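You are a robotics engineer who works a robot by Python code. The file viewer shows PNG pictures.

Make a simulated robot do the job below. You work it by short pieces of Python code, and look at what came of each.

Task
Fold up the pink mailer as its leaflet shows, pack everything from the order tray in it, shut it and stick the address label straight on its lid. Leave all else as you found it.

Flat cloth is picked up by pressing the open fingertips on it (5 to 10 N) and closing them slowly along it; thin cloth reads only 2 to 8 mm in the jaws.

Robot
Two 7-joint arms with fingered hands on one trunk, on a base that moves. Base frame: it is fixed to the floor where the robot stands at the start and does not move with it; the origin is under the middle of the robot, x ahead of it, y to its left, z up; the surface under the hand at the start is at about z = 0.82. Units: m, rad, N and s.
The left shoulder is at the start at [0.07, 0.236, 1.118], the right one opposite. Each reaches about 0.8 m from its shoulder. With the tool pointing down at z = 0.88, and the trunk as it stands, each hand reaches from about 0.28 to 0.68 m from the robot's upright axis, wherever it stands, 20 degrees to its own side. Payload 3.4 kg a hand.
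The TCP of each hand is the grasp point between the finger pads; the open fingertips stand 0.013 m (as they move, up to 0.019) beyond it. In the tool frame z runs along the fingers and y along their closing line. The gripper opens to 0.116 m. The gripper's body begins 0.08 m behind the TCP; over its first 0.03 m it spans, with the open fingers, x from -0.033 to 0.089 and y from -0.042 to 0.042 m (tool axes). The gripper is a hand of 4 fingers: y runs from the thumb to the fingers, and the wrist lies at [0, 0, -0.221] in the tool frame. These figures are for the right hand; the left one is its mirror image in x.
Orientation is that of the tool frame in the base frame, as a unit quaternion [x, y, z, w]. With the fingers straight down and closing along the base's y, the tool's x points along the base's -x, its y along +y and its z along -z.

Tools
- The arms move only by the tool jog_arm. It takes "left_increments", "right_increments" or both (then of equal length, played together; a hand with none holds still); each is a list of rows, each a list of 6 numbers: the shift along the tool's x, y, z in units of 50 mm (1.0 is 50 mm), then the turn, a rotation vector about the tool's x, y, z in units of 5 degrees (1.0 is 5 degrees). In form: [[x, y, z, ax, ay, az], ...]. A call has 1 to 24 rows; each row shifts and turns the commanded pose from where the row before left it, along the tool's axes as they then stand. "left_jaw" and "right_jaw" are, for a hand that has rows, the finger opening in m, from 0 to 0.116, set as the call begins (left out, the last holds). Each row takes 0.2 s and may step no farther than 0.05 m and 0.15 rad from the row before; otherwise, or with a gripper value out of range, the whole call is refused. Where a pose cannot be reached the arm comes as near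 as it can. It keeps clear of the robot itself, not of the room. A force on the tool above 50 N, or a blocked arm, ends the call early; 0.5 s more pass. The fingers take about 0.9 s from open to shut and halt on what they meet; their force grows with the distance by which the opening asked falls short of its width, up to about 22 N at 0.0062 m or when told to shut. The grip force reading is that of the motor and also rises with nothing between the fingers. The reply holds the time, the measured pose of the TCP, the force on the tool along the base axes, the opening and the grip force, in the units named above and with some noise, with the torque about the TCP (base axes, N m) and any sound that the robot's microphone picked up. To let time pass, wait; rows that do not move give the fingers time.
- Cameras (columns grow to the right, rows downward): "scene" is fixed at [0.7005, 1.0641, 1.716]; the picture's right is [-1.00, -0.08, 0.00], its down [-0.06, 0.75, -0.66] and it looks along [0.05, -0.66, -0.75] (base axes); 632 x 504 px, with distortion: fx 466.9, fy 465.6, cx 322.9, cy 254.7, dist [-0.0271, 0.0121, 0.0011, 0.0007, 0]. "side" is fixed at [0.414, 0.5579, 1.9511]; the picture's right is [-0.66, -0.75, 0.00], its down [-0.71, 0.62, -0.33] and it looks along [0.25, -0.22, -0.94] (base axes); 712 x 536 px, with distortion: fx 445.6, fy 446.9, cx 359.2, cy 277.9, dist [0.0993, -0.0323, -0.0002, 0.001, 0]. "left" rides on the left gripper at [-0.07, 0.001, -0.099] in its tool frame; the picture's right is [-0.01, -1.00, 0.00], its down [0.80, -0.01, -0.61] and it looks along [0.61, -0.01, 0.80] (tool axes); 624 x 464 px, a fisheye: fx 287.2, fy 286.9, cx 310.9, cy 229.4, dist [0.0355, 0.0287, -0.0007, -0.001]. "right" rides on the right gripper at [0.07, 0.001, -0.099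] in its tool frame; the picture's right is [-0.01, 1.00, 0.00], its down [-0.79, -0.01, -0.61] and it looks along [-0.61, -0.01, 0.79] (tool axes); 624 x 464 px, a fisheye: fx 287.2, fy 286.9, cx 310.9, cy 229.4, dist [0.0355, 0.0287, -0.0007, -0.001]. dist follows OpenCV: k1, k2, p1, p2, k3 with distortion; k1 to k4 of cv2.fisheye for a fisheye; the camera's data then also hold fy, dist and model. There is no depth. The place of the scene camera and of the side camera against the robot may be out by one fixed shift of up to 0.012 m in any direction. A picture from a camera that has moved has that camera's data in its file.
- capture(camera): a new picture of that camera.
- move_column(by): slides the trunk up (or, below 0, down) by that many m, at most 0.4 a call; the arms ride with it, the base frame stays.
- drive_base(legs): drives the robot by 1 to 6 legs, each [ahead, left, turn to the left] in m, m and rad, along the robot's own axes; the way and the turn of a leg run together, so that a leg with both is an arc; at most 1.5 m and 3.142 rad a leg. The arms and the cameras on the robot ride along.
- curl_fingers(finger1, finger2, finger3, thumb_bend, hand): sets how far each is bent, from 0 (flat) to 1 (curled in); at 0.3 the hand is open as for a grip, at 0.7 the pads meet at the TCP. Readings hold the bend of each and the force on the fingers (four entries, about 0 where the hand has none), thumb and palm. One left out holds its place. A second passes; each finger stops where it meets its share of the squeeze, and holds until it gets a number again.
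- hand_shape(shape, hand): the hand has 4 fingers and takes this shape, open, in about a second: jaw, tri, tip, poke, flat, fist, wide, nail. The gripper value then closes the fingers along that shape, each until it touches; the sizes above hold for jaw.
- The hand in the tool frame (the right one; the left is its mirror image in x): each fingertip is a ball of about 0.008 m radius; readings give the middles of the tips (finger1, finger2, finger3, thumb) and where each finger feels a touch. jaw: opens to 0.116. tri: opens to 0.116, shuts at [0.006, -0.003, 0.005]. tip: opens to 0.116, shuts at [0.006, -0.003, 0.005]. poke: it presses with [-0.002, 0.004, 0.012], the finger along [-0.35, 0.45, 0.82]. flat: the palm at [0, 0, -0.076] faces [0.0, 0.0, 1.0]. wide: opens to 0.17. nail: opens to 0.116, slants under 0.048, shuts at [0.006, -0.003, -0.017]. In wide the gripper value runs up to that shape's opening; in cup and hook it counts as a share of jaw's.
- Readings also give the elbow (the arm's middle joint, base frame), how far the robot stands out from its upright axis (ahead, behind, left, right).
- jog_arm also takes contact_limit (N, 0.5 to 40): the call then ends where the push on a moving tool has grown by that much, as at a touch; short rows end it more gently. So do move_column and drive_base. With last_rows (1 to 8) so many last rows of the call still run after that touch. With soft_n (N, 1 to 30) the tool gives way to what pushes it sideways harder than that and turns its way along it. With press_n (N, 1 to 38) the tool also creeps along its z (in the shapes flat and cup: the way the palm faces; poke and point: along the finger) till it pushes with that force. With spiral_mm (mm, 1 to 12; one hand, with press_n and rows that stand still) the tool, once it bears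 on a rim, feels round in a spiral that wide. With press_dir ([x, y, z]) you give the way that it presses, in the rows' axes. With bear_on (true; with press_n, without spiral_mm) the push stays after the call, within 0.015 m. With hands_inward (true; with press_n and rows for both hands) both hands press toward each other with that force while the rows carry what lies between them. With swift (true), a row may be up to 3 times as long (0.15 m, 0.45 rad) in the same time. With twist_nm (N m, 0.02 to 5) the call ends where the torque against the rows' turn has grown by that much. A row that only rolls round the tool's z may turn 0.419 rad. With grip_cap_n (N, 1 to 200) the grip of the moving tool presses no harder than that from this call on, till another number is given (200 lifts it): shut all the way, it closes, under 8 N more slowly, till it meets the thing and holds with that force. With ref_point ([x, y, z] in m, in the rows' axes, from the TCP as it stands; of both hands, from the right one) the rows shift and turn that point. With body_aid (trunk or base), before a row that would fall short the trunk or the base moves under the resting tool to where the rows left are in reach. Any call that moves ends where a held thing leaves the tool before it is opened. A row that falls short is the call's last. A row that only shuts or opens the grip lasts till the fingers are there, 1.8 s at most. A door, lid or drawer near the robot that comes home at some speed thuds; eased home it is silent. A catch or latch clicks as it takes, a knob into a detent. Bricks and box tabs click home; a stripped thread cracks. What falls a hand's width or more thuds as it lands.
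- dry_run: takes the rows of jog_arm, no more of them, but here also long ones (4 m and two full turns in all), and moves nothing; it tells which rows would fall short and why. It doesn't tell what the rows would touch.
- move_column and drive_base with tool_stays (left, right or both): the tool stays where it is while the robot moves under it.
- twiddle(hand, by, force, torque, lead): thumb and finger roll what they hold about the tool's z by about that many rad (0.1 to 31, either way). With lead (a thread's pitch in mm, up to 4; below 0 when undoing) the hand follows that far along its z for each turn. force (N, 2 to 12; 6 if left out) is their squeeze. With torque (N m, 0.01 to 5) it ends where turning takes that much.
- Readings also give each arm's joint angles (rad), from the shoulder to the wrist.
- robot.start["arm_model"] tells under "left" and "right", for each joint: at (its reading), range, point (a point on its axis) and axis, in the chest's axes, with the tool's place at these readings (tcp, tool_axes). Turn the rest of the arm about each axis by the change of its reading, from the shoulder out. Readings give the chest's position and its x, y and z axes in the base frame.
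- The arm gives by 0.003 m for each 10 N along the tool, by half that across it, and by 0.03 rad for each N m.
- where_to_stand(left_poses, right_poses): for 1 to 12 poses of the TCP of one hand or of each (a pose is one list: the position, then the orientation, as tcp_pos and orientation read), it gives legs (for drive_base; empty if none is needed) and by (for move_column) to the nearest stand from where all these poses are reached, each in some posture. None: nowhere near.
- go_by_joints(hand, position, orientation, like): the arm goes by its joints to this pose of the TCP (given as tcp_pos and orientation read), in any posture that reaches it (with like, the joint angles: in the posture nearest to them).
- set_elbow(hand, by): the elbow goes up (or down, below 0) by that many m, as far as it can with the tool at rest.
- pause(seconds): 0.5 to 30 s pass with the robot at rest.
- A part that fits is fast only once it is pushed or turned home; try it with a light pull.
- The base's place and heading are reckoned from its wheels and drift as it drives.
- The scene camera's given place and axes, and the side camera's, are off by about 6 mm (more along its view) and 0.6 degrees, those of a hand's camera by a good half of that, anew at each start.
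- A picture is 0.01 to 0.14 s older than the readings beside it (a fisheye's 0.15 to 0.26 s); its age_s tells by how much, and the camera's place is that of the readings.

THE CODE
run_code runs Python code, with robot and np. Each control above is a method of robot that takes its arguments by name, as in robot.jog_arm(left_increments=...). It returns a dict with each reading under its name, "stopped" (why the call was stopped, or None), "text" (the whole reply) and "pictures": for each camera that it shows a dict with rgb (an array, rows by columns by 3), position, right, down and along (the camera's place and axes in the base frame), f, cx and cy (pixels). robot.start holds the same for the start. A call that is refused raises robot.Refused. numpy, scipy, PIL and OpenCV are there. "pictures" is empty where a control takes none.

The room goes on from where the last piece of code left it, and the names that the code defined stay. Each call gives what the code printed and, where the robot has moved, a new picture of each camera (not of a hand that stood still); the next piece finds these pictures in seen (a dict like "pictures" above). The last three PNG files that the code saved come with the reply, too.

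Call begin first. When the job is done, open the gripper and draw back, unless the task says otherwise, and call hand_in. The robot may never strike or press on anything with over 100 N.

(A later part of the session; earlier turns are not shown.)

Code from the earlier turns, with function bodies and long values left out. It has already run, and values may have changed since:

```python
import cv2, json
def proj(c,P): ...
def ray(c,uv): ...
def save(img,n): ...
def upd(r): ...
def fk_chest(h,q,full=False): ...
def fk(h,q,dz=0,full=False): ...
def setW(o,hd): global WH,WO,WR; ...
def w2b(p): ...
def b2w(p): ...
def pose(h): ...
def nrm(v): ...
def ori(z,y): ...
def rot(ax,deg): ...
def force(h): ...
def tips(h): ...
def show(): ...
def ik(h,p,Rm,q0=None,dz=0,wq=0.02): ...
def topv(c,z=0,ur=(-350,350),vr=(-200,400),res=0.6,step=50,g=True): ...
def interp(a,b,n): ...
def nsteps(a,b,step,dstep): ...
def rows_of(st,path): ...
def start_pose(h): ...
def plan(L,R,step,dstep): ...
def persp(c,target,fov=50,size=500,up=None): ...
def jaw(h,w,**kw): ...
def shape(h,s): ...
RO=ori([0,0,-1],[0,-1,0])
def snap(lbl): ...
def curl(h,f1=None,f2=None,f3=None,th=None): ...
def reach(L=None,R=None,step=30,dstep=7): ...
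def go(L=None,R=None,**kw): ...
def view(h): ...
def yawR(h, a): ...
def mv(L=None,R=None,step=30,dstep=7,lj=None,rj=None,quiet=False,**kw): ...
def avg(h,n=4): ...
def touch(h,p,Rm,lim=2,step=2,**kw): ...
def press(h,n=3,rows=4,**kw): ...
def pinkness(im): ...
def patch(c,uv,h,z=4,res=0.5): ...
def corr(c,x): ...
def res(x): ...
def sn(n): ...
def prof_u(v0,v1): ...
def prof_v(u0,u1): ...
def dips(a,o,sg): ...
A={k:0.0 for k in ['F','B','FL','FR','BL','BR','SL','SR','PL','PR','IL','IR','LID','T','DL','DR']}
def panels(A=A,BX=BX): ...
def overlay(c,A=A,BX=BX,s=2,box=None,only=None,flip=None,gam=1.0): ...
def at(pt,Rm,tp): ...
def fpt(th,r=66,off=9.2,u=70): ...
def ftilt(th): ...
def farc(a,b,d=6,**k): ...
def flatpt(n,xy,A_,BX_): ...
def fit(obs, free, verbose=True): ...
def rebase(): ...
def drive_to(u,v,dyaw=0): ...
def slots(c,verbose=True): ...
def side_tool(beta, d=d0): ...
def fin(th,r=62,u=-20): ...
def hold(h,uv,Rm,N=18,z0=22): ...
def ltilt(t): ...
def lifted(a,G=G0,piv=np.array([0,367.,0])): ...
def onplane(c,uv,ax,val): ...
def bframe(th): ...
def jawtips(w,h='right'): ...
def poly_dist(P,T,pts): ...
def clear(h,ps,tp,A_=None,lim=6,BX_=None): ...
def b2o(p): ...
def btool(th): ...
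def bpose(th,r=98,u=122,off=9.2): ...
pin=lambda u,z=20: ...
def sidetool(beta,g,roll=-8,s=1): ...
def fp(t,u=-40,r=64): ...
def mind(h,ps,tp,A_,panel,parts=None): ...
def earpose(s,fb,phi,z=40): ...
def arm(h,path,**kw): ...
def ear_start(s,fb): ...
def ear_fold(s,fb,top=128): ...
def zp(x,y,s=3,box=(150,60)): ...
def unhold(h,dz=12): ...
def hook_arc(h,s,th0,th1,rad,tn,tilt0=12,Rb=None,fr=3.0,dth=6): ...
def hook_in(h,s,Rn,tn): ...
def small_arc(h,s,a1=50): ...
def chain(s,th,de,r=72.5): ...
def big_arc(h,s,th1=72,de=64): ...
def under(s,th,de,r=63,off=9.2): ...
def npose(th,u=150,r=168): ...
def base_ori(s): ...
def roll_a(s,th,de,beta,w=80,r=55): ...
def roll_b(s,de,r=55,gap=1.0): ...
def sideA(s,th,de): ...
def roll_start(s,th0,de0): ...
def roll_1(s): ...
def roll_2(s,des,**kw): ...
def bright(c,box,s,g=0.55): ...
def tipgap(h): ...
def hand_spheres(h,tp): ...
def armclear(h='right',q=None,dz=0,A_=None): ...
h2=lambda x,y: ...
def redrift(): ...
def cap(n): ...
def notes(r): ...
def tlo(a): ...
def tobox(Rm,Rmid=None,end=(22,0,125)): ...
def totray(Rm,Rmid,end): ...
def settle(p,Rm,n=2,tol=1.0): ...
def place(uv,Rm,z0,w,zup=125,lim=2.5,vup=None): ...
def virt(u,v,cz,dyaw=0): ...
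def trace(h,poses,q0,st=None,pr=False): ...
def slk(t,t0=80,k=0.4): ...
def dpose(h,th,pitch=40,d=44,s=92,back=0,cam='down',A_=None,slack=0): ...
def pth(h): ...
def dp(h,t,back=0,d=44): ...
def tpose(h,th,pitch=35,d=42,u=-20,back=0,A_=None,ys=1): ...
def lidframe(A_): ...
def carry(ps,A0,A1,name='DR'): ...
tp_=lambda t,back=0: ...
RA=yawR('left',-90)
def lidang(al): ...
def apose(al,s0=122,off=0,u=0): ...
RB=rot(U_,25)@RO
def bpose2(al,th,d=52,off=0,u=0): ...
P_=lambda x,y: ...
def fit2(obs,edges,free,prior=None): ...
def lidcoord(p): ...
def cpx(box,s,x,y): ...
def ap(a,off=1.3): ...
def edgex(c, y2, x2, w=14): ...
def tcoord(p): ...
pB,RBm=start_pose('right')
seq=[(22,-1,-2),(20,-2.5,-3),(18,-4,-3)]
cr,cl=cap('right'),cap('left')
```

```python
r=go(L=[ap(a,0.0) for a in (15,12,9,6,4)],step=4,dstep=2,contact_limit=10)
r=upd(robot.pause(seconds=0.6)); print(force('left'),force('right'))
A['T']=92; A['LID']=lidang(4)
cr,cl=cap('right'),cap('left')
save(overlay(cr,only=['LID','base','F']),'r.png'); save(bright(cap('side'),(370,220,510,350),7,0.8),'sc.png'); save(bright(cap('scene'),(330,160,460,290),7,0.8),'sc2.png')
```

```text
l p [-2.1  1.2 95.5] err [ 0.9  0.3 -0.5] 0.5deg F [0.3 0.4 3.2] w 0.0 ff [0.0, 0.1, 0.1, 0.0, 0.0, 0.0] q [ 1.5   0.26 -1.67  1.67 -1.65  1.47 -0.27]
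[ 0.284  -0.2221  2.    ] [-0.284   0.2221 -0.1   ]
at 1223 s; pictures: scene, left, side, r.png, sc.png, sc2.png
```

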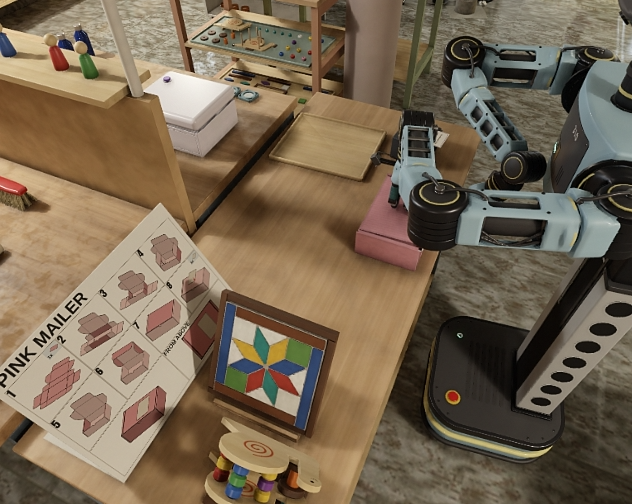

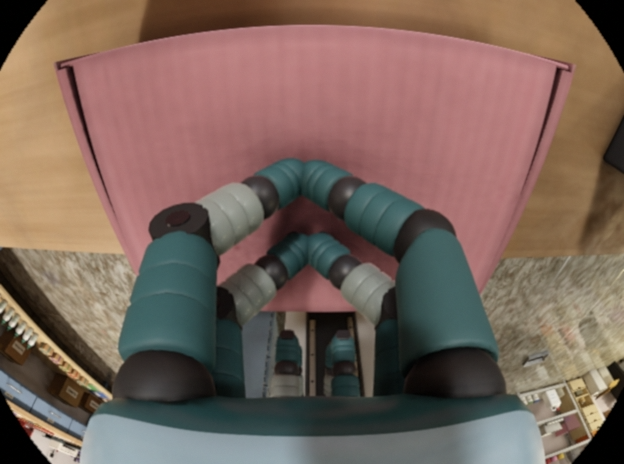

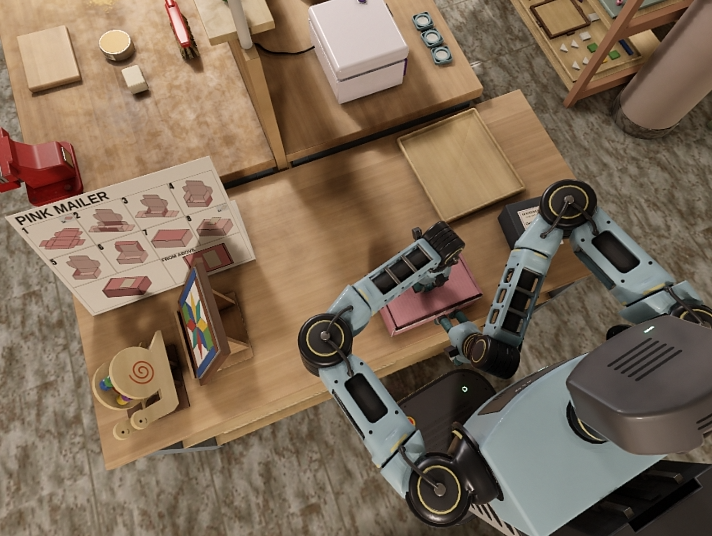

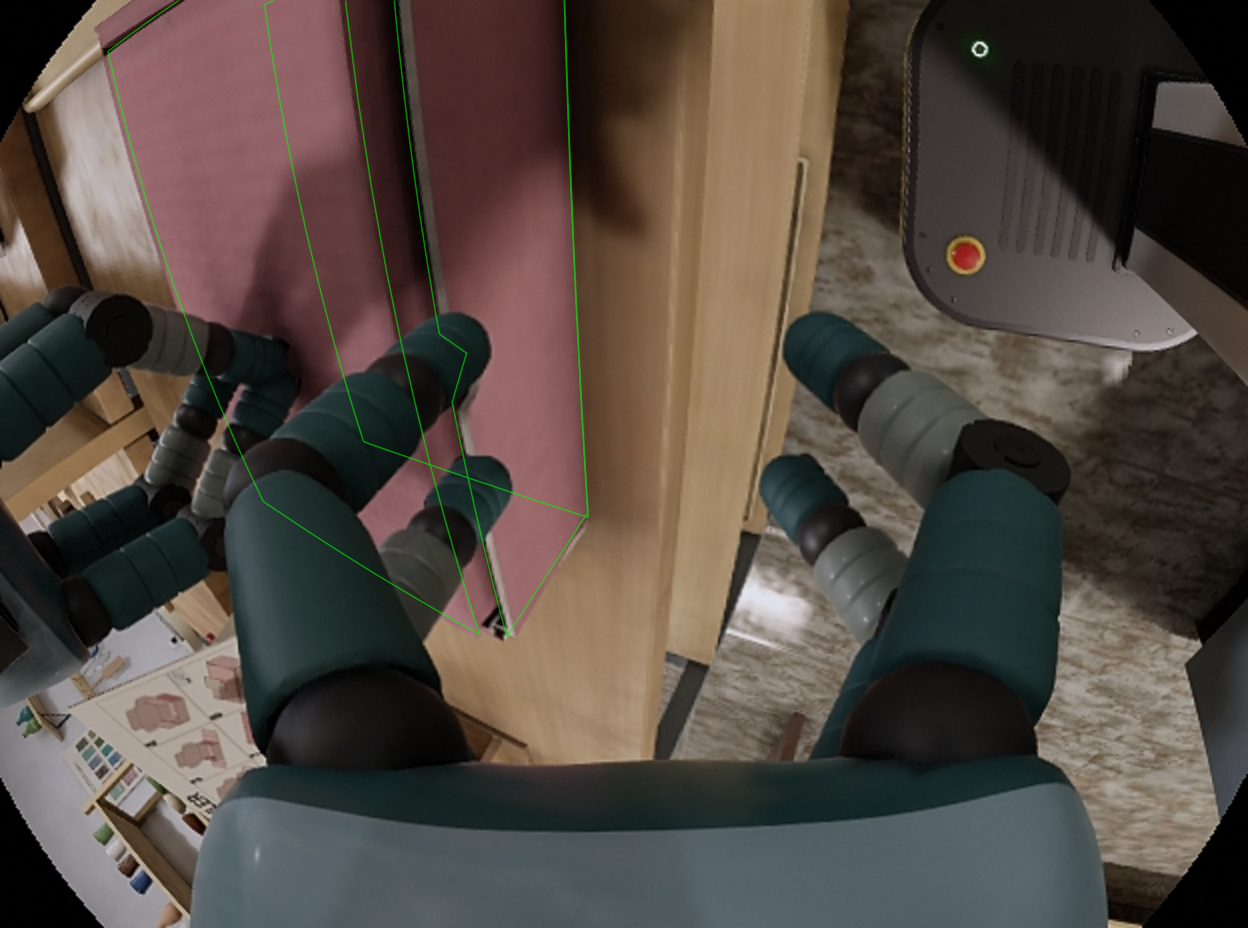

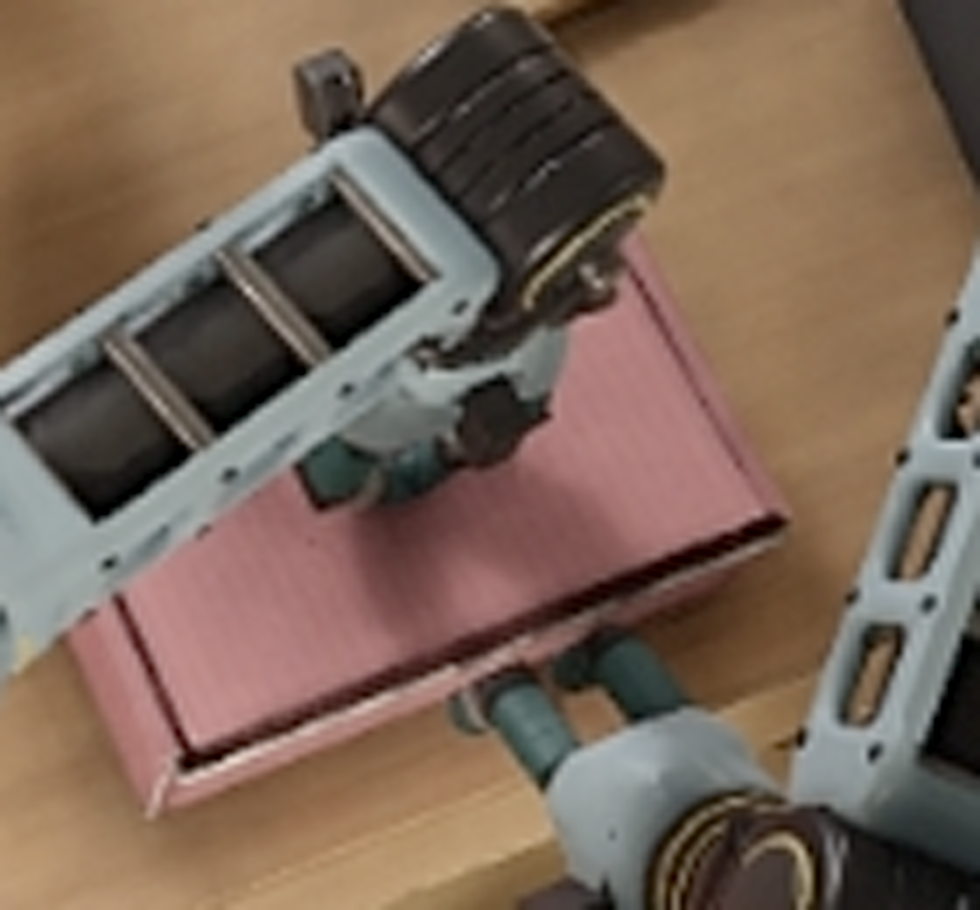

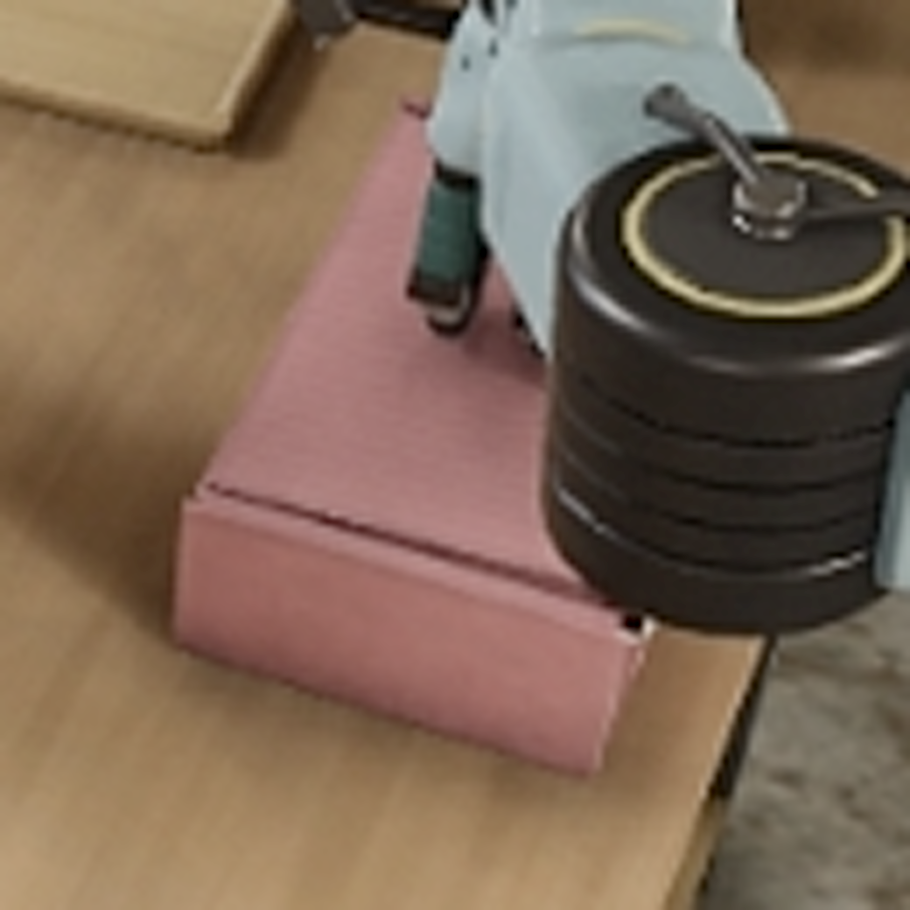

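```python
r=go(L=[ap(a,0.0) for a in (2,0,-1.5,-3)],step=2,dstep=2,contact_limit=6)
r=upd(robot.pause(seconds=0.8)); print(force('left'),force('right'),pose('left')[0],tips('left').round(1))
A['T']=90; A['LID']=lidang(0)
cr,cl=cap('right'),cap('left')
save(overlay(cr,only=['LID','base','F']),'r.png'); save(bright(cap('side'),(370,220,510,350),7,0.8),'sc.png'); save(bright(cap('scene'),(330,160,460,290),7,0.8),'sc2.png')
```

```text
>> stopped in row 8 (left hand): the force on the tool changed by as much as was asked; the commanded pose now lies on the row's line, as far along as the tool got
STOP stopped in row 8 (left hand): the force on the tool changed by as much as was asked; the commanded pose now lies on the row's line, as far along as the tool got
  l p [-4.  -1.2 88.3] err [-1.  -1.8  3.6] 0.4deg F [-1.6 -0.2  2.3] w 0.0 ff [0.0, 0.1, 0.1, 0.0, 0.1, 0.0] q [ 1.49  0.26 -1.68  1.68 -1.67  1.45 -0.26]
[-0.6308  0.6341  1.8   ] [-0.0628  0.1899  0.4   ] [-3.99   -1.2025 88.4   ] [[-10.4  17.8  84.2]
 [ -8.6 -20.5  84.8]
 [  0.5 -20.2  84.8]
 [ -0.7  17.   83.9]]
at 1226 s; pictures: scene, left, side, r.png, sc.png, sc2.png
```

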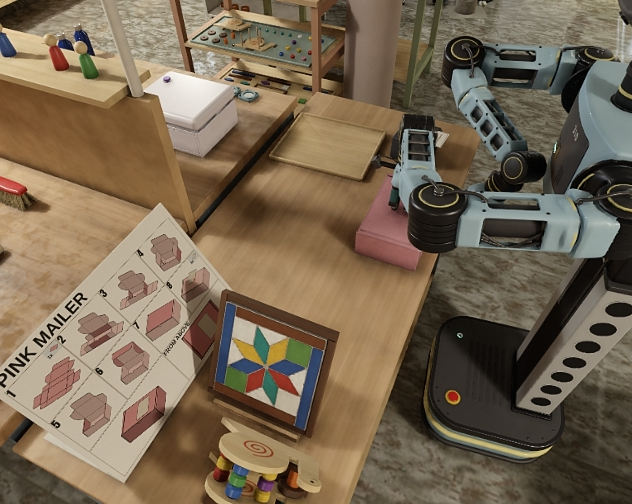

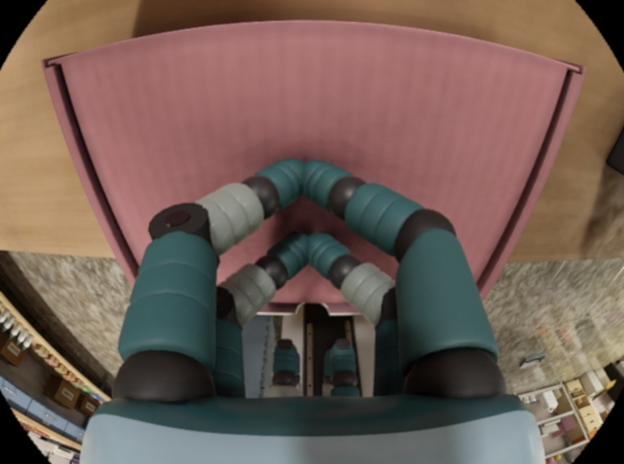

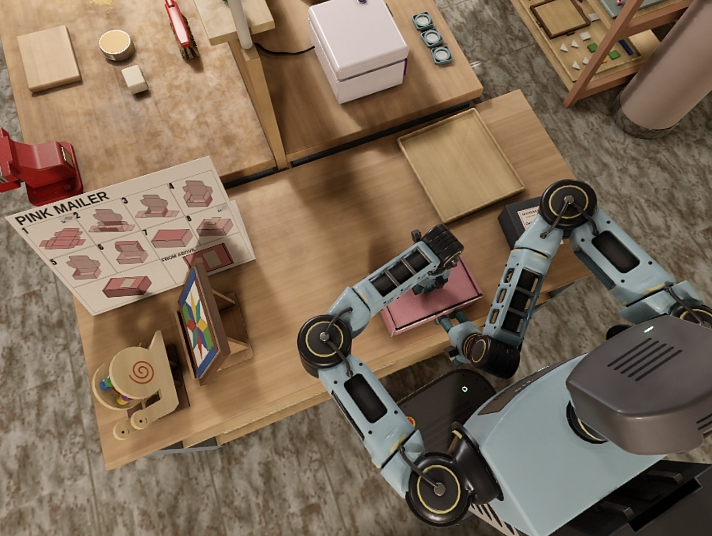

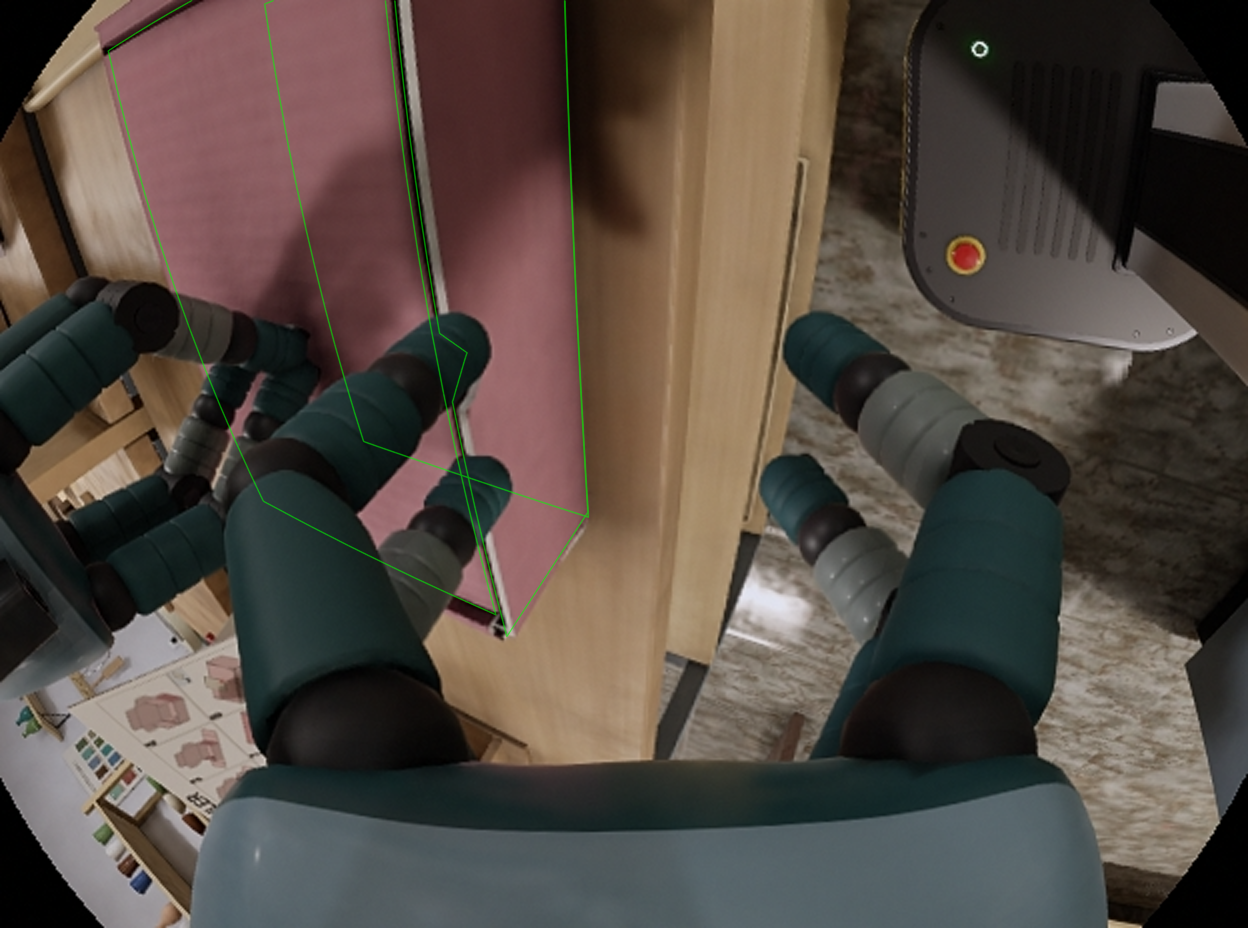

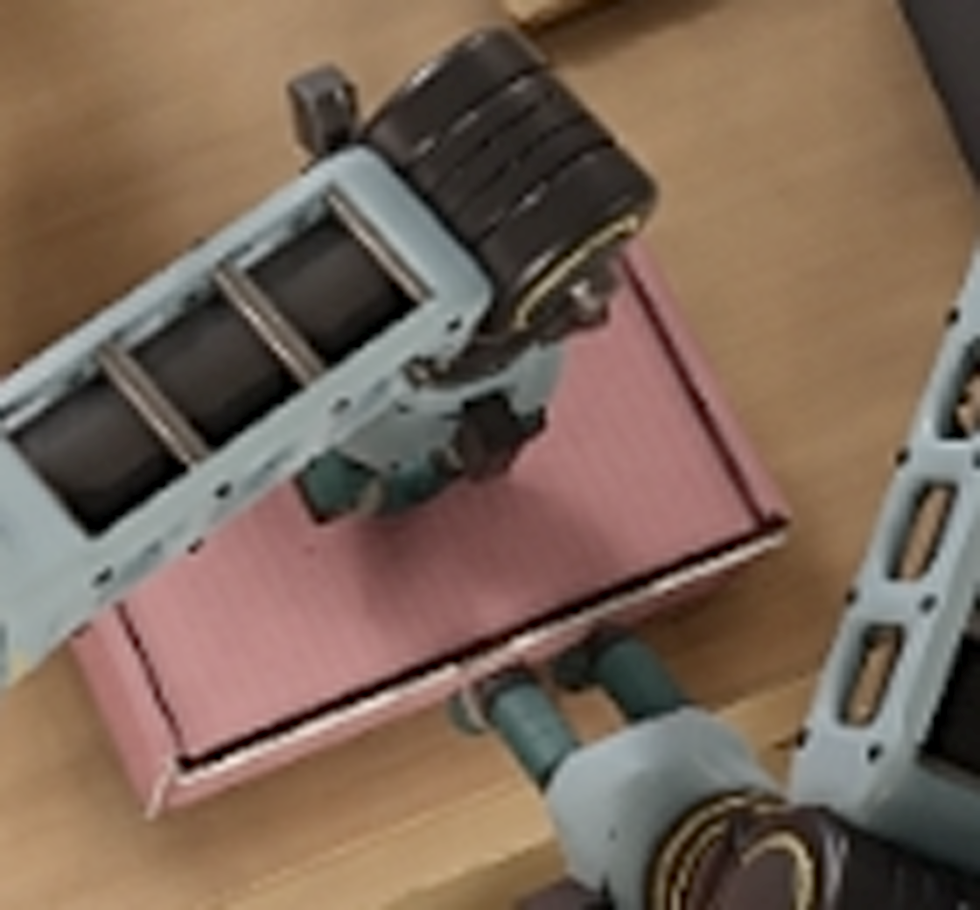

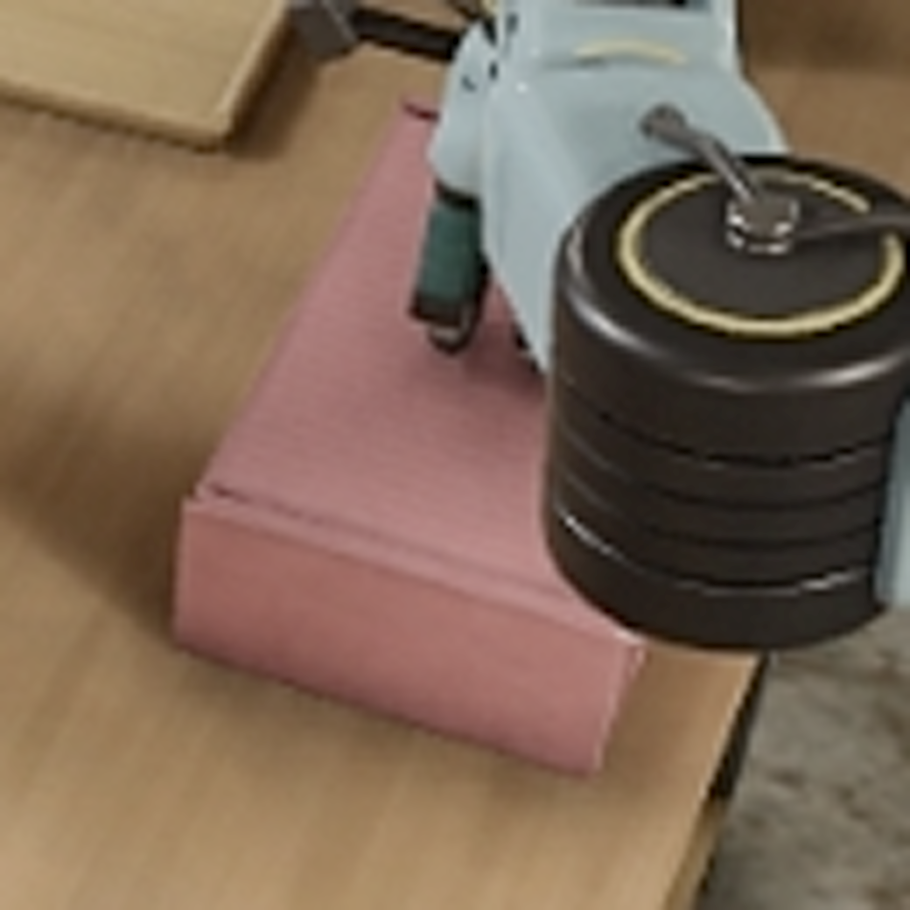

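```python
p0,_=start_pose('left')
ims=[]
for dz in (5,12,22):
    r=mv(L=[(p0+[0,0,dz],RA)],step=3)
    r=upd(robot.pause(seconds=1.0)); print(force('left'))
    c=cap('right'); ims.append(bright(c,(40,0,300,340),2,0.8))
save(np.hstack(ims),'r0.png'); save(overlay(c,only=['LID','base','F']),'r.png')
```

```text
l p [-3.9 -0.6 91.6] err [ 0.1  0.6 -1.8] 0.4deg F [ 0.2  0.3 -0.1] w 0.0 ff [0.0, 0.0, 0.1, 0.1, 0.0, 0.1] q [ 1.49  0.27 -1.67  1.68 -1.65  1.46 -0.27]
[ 0.758  -0.3814  0.8   ]
  l p [ -3.4  -0.7 101.2] err [0.6 0.5 0.8] 0.3deg F [-0.1 -0.4  0.6] w 0.0 ff [0.1, 0.1, 0.1, 0.1, 0.1, 0.1] q [ 1.51  0.27 -1.66  1.7  -1.65  1.48 -0.26]
[-0.0306  0.4112 -0.1   ]
  l p [ -4.   -1.8 110.9] err [-0.  -0.6  0.5] 0.6deg F [ 0.1 -0.7  0.2] w 0.0 ff [0.1, 0.0, 0.0, 0.0, 0.1, 0.1] q [ 1.52  0.28 -1.64  1.72 -1.63  1.48 -0.25]
[ 0.5085  1.0106 -0.7   ]
at 1232 s; pictures: scene, left, side, r0.png, r.png
```

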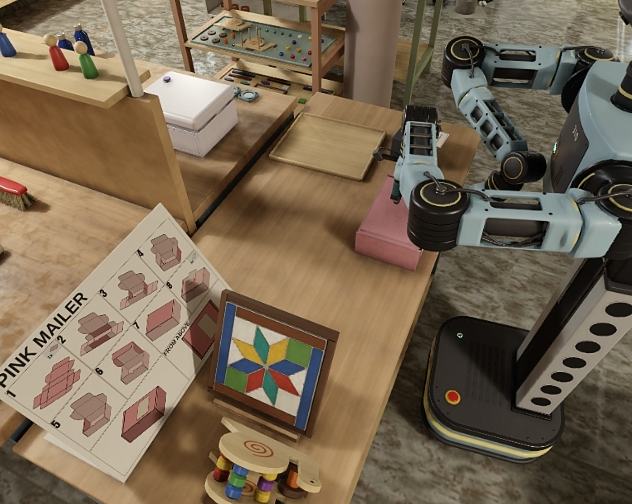

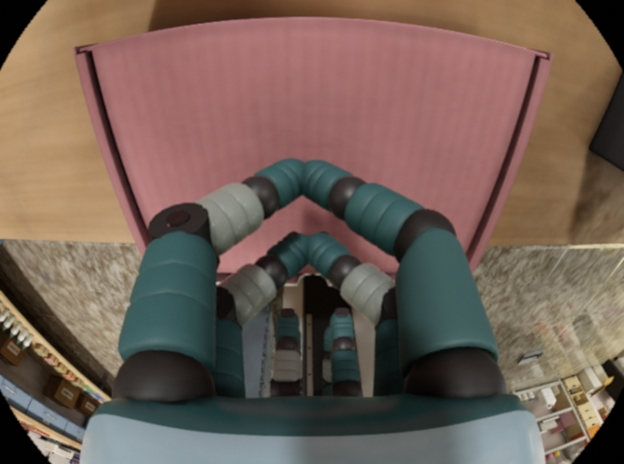

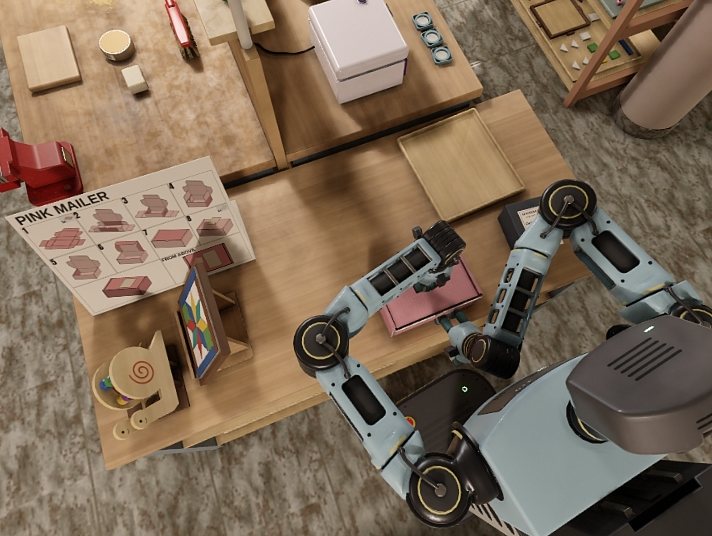

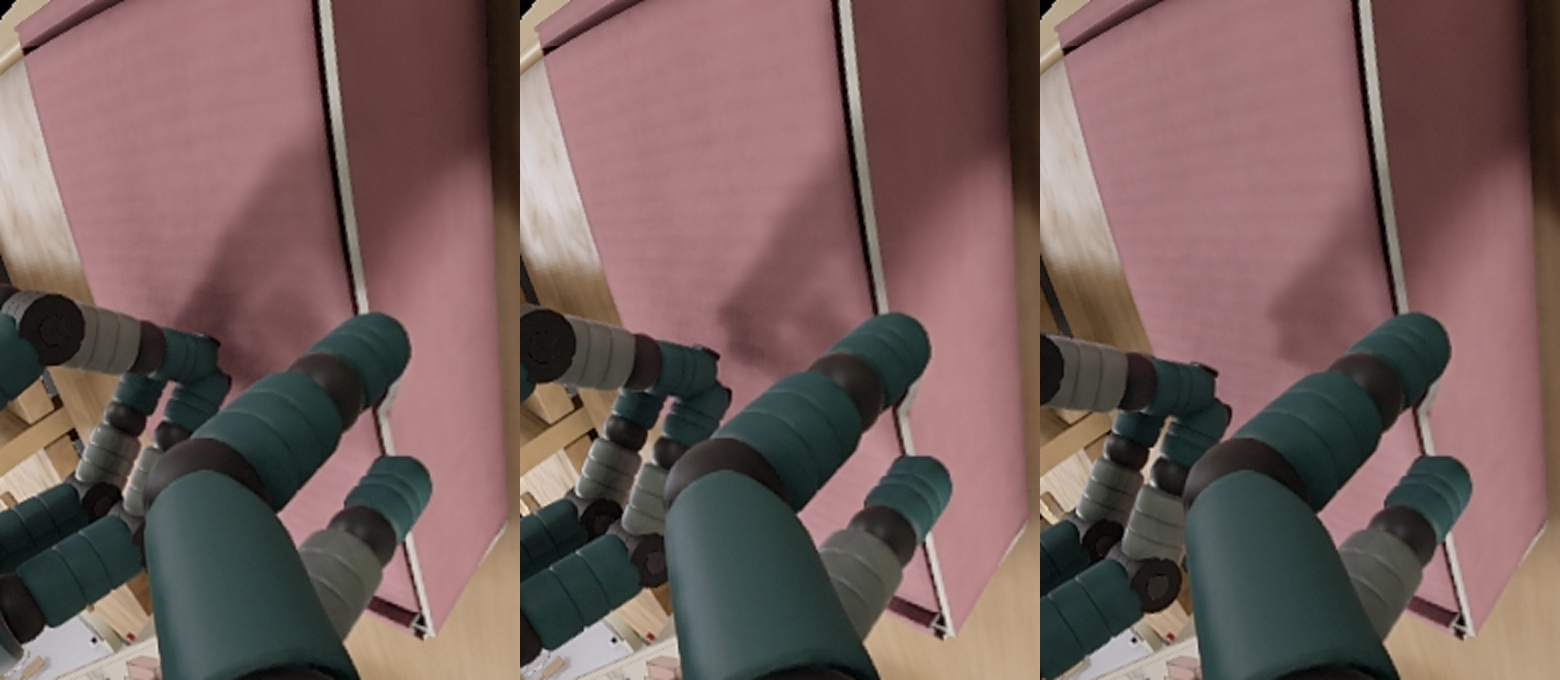

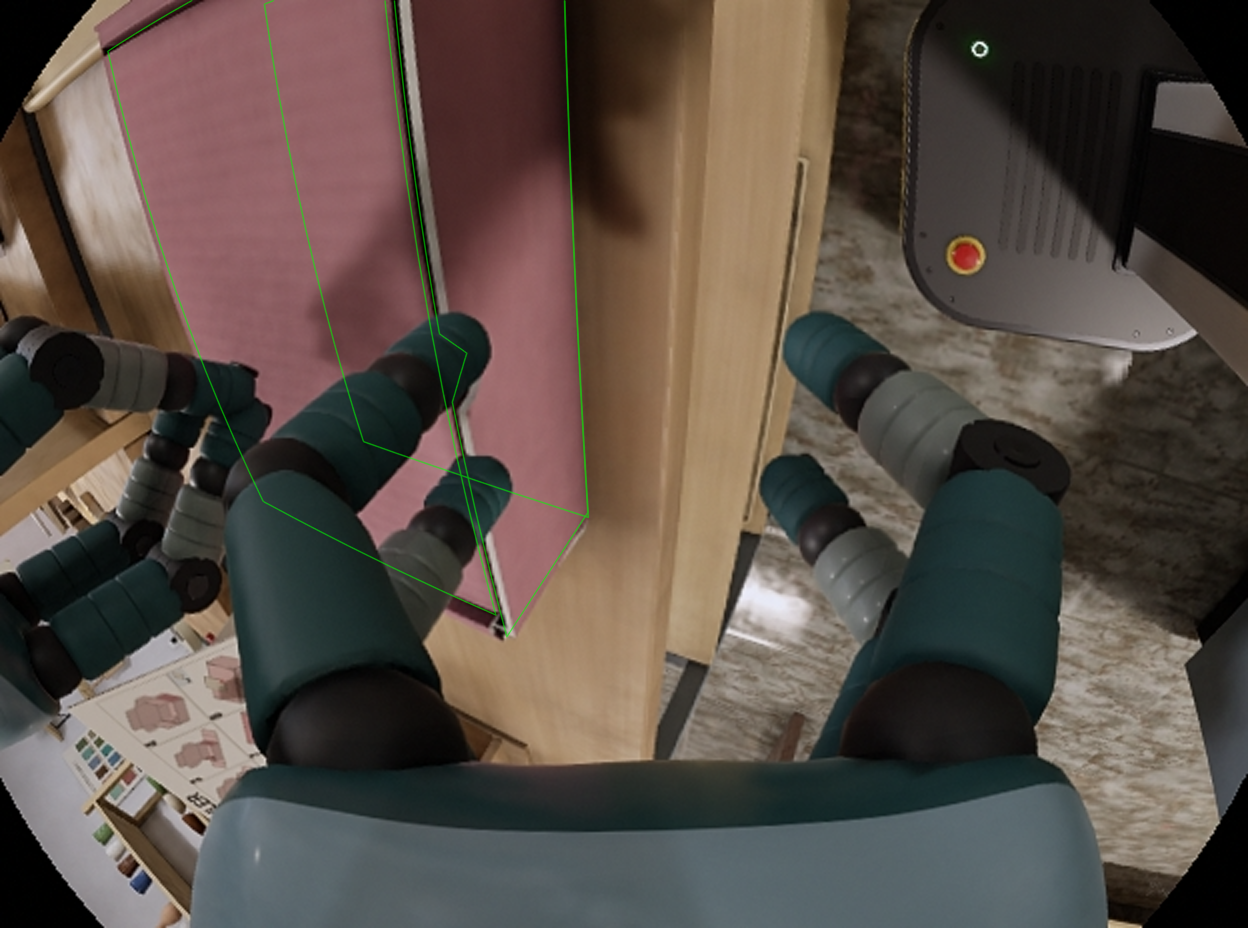

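```python
A['LID']=lidang(0); A['T']=90
pB,_=start_pose('right')
r=go(L=[(np.array([-4,0,190.]),RA),(np.array([-150,40,220.]),RA)],R=[(pB+[0,0,100],RB),(np.array([150,-90,200.]),RO)])
r=go(R=[(np.array([250,0,190.]),RO)])
r=upd(robot.pause(seconds=0.6))
c1=cap('right'); save(cv2.resize(c1['rgb'],None,fx=2,fy=2,interpolation=cv2.INTER_CUBIC),'r.png')
cside=cap('side'); save(bright(cside,(0,140,280,330),5,0.9),'s.png')
```

```text
l p [-149.4   38.7  219.7] err [ 0.6 -1.3 -0.3] 0.3deg F [-0.9 -0.7 -0.7] w 0.0 ff [0.0, 0.0, 0.1, 0.0, 0.0, 0.1] q [ 1.66  0.65 -1.48  1.73 -1.48  1.7  -0.61]
  r p [150.6 -89.4 200. ] err [0.6 0.6 0. ] 0.4deg F [-0.2 -0.1 -0.1] w 60.0 ff [0.0, 0.1, 0.0, 0.0, 0.0, 0.0] q [ 1.65  1.01 -1.45  2.45 -1.4   1.65  1.57]
  r p [250.3  -0.6 191.3] err [ 0.3 -0.6  1.3] 0.6deg F [-0.1  0.2  0. ] w 60.0 ff [0.0, 0.0, 0.0, 0.0, 0.1, 0.0] q [ 1.58  1.28 -1.45  2.21 -1.5   1.67  1.06]
at 1237 s; pictures: scene, right, left, side, r.png, s.png
```

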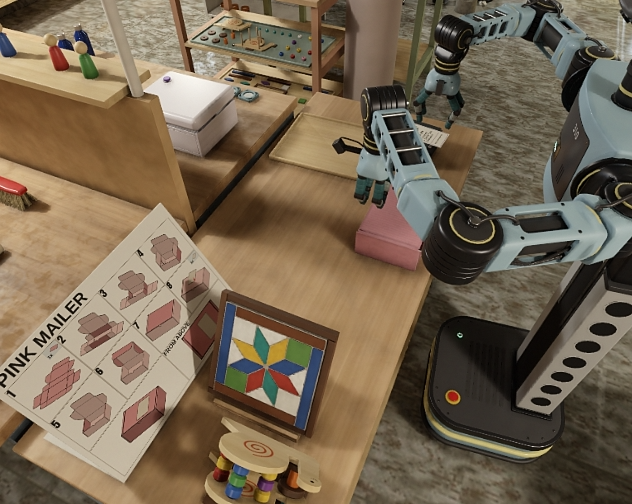

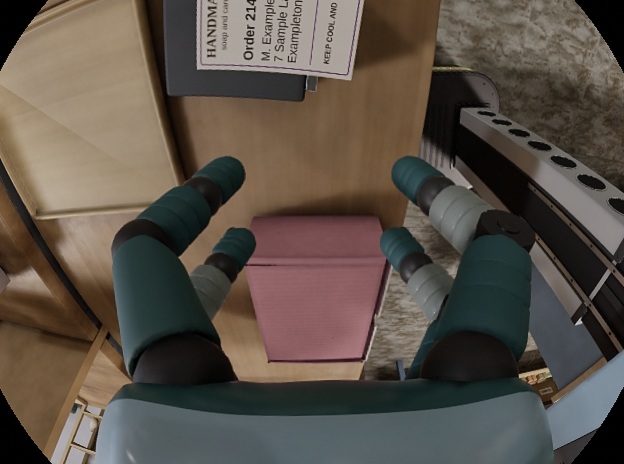

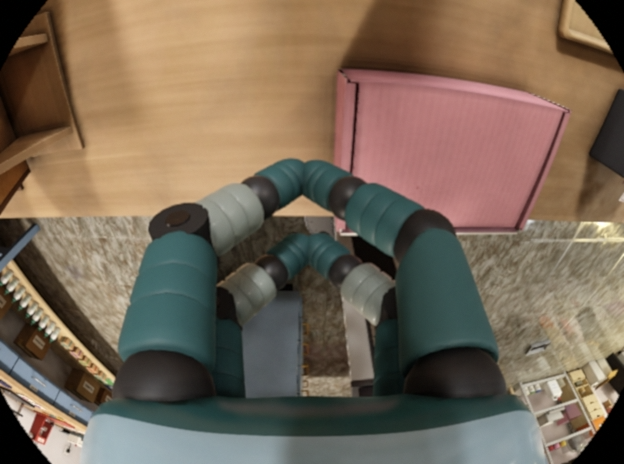

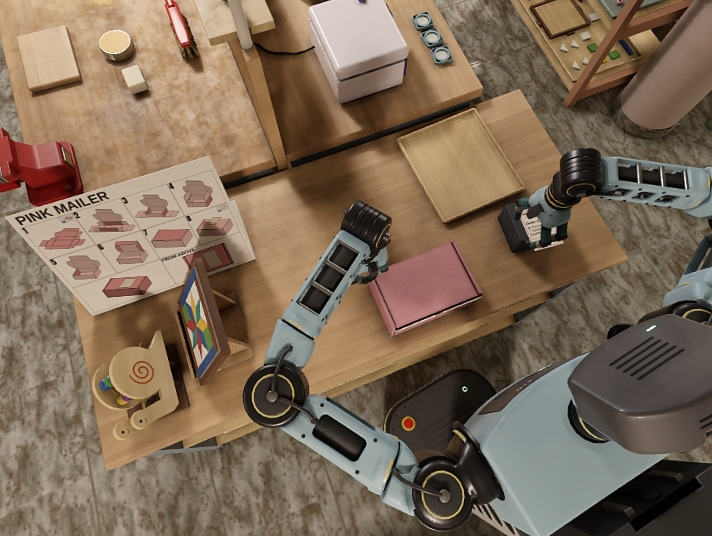

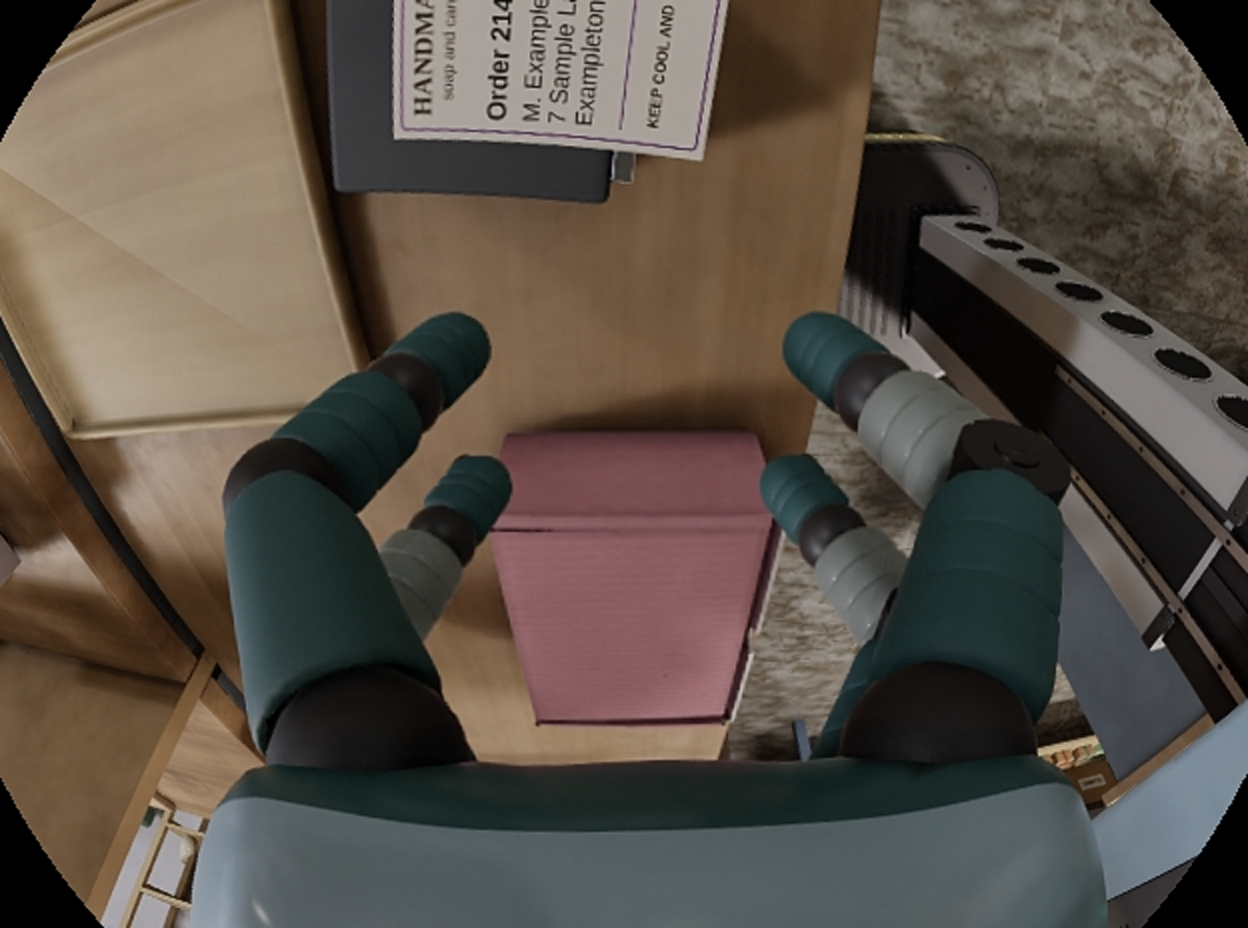

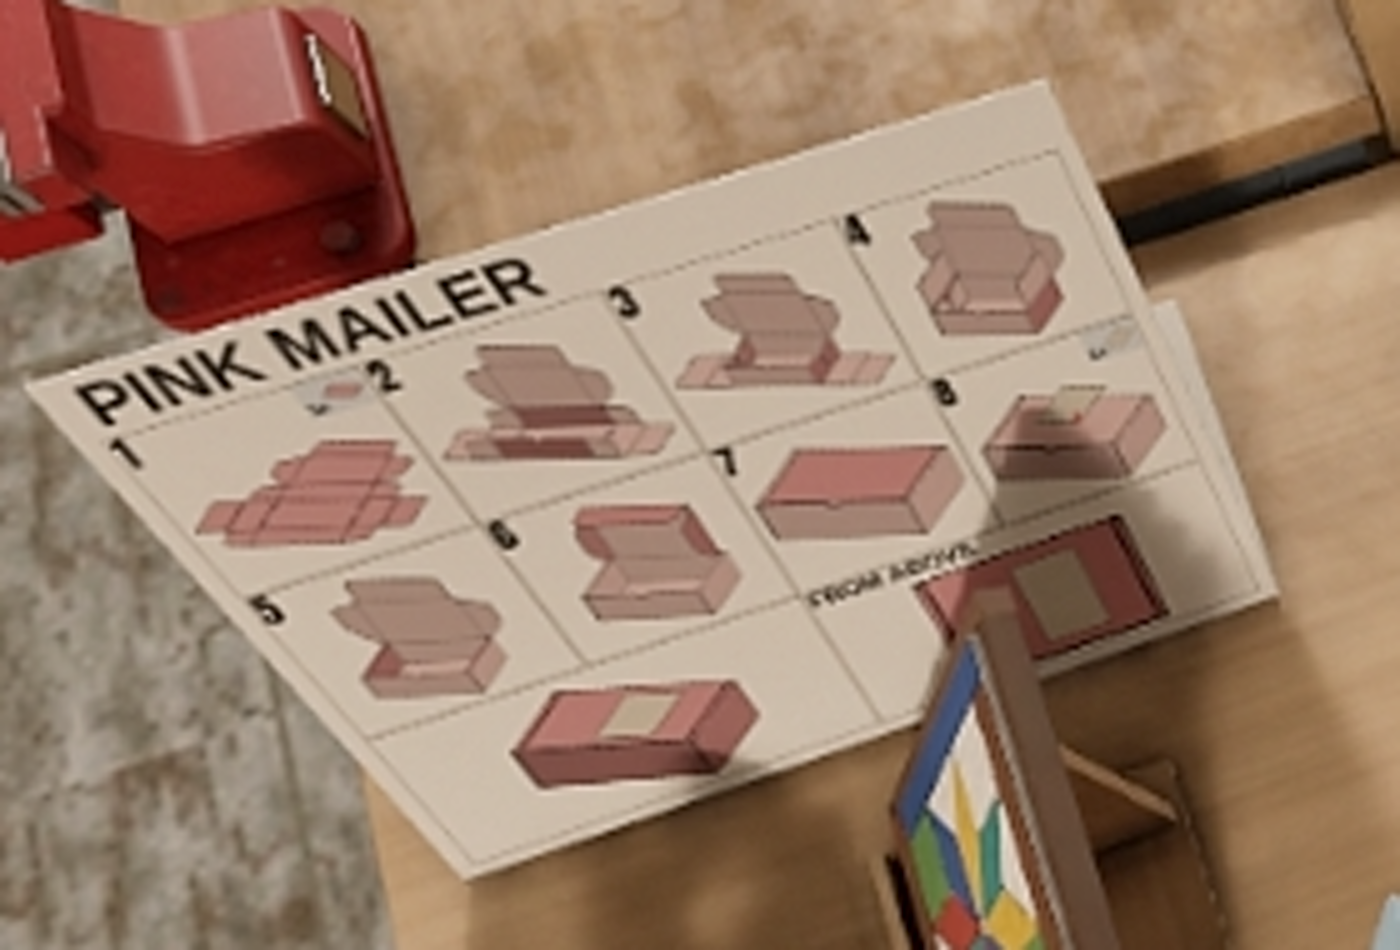

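```python
r=go(R=[(np.array([330,10,175.]),RO)])
r=upd(robot.pause(seconds=0.6)); c2=cap('right')
r=go(R=[(np.array([345,-95,150.]),RO)])
r=upd(robot.pause(seconds=0.6)); c3=cap('right')
save(cv2.resize(c2['rgb'],None,fx=2,fy=2,interpolation=cv2.INTER_CUBIC),'r2.png'); save(cv2.resize(c3['rgb'],None,fx=2,fy=2,interpolation=cv2.INTER_CUBIC),'r3.png')
src=np.float32([cpx((0,140),5,*p) for p in((25,383),(1045,78),(1278,596),(468,880))])
und=np.array([ray(cside,p)[0] for p in src]); 
Rc=np.array([cside['right'],cside['down'],cside['along']]); un=(und@Rc.T); un=un[:,:2]/un[:,2:]
H=cv2.getPerspectiveTransform(np.float32([[0,0],[1400,0],[1400,990],[0,990]]),np.float32(un))
X,Y=np.meshgrid(np.arange(1400),np.arange(990)); Pn=np.stack([X,Y,np.ones_like(X)],-1)@H.T; Pn=Pn/Pn[...,2:]
m=proj(cside,cside['position']+Pn@Rc).astype(np.float32)
save(cv2.remap(cside['rgb'],m[...,0],m[...,1],cv2.INTER_CUBIC),'leaf.png')
```

```text
r p [330.4  10.8 176.1] err [0.4 0.8 1.1] 0.4deg F [-0.3  0.1  0.1] w 60.0 ff [0.0, 0.0, 0.0, 0.0, 0.0, 0.1] q [ 1.52  1.49 -1.45  2.13 -1.54  1.63  0.77]
  r p [345.1 -93.7 149.3] err [ 0.1  1.3 -0.7] 0.4deg F [-0.3 -0.3  0.3] w 60.0 ff [0.0, 0.0, 0.0, 0.1, 0.0, 0.0] q [ 1.48  1.87 -1.48  2.52 -1.54  1.56  0.76]
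at 1241 s; pictures: scene, right, side, r2.png, r3.png, leaf.png
```

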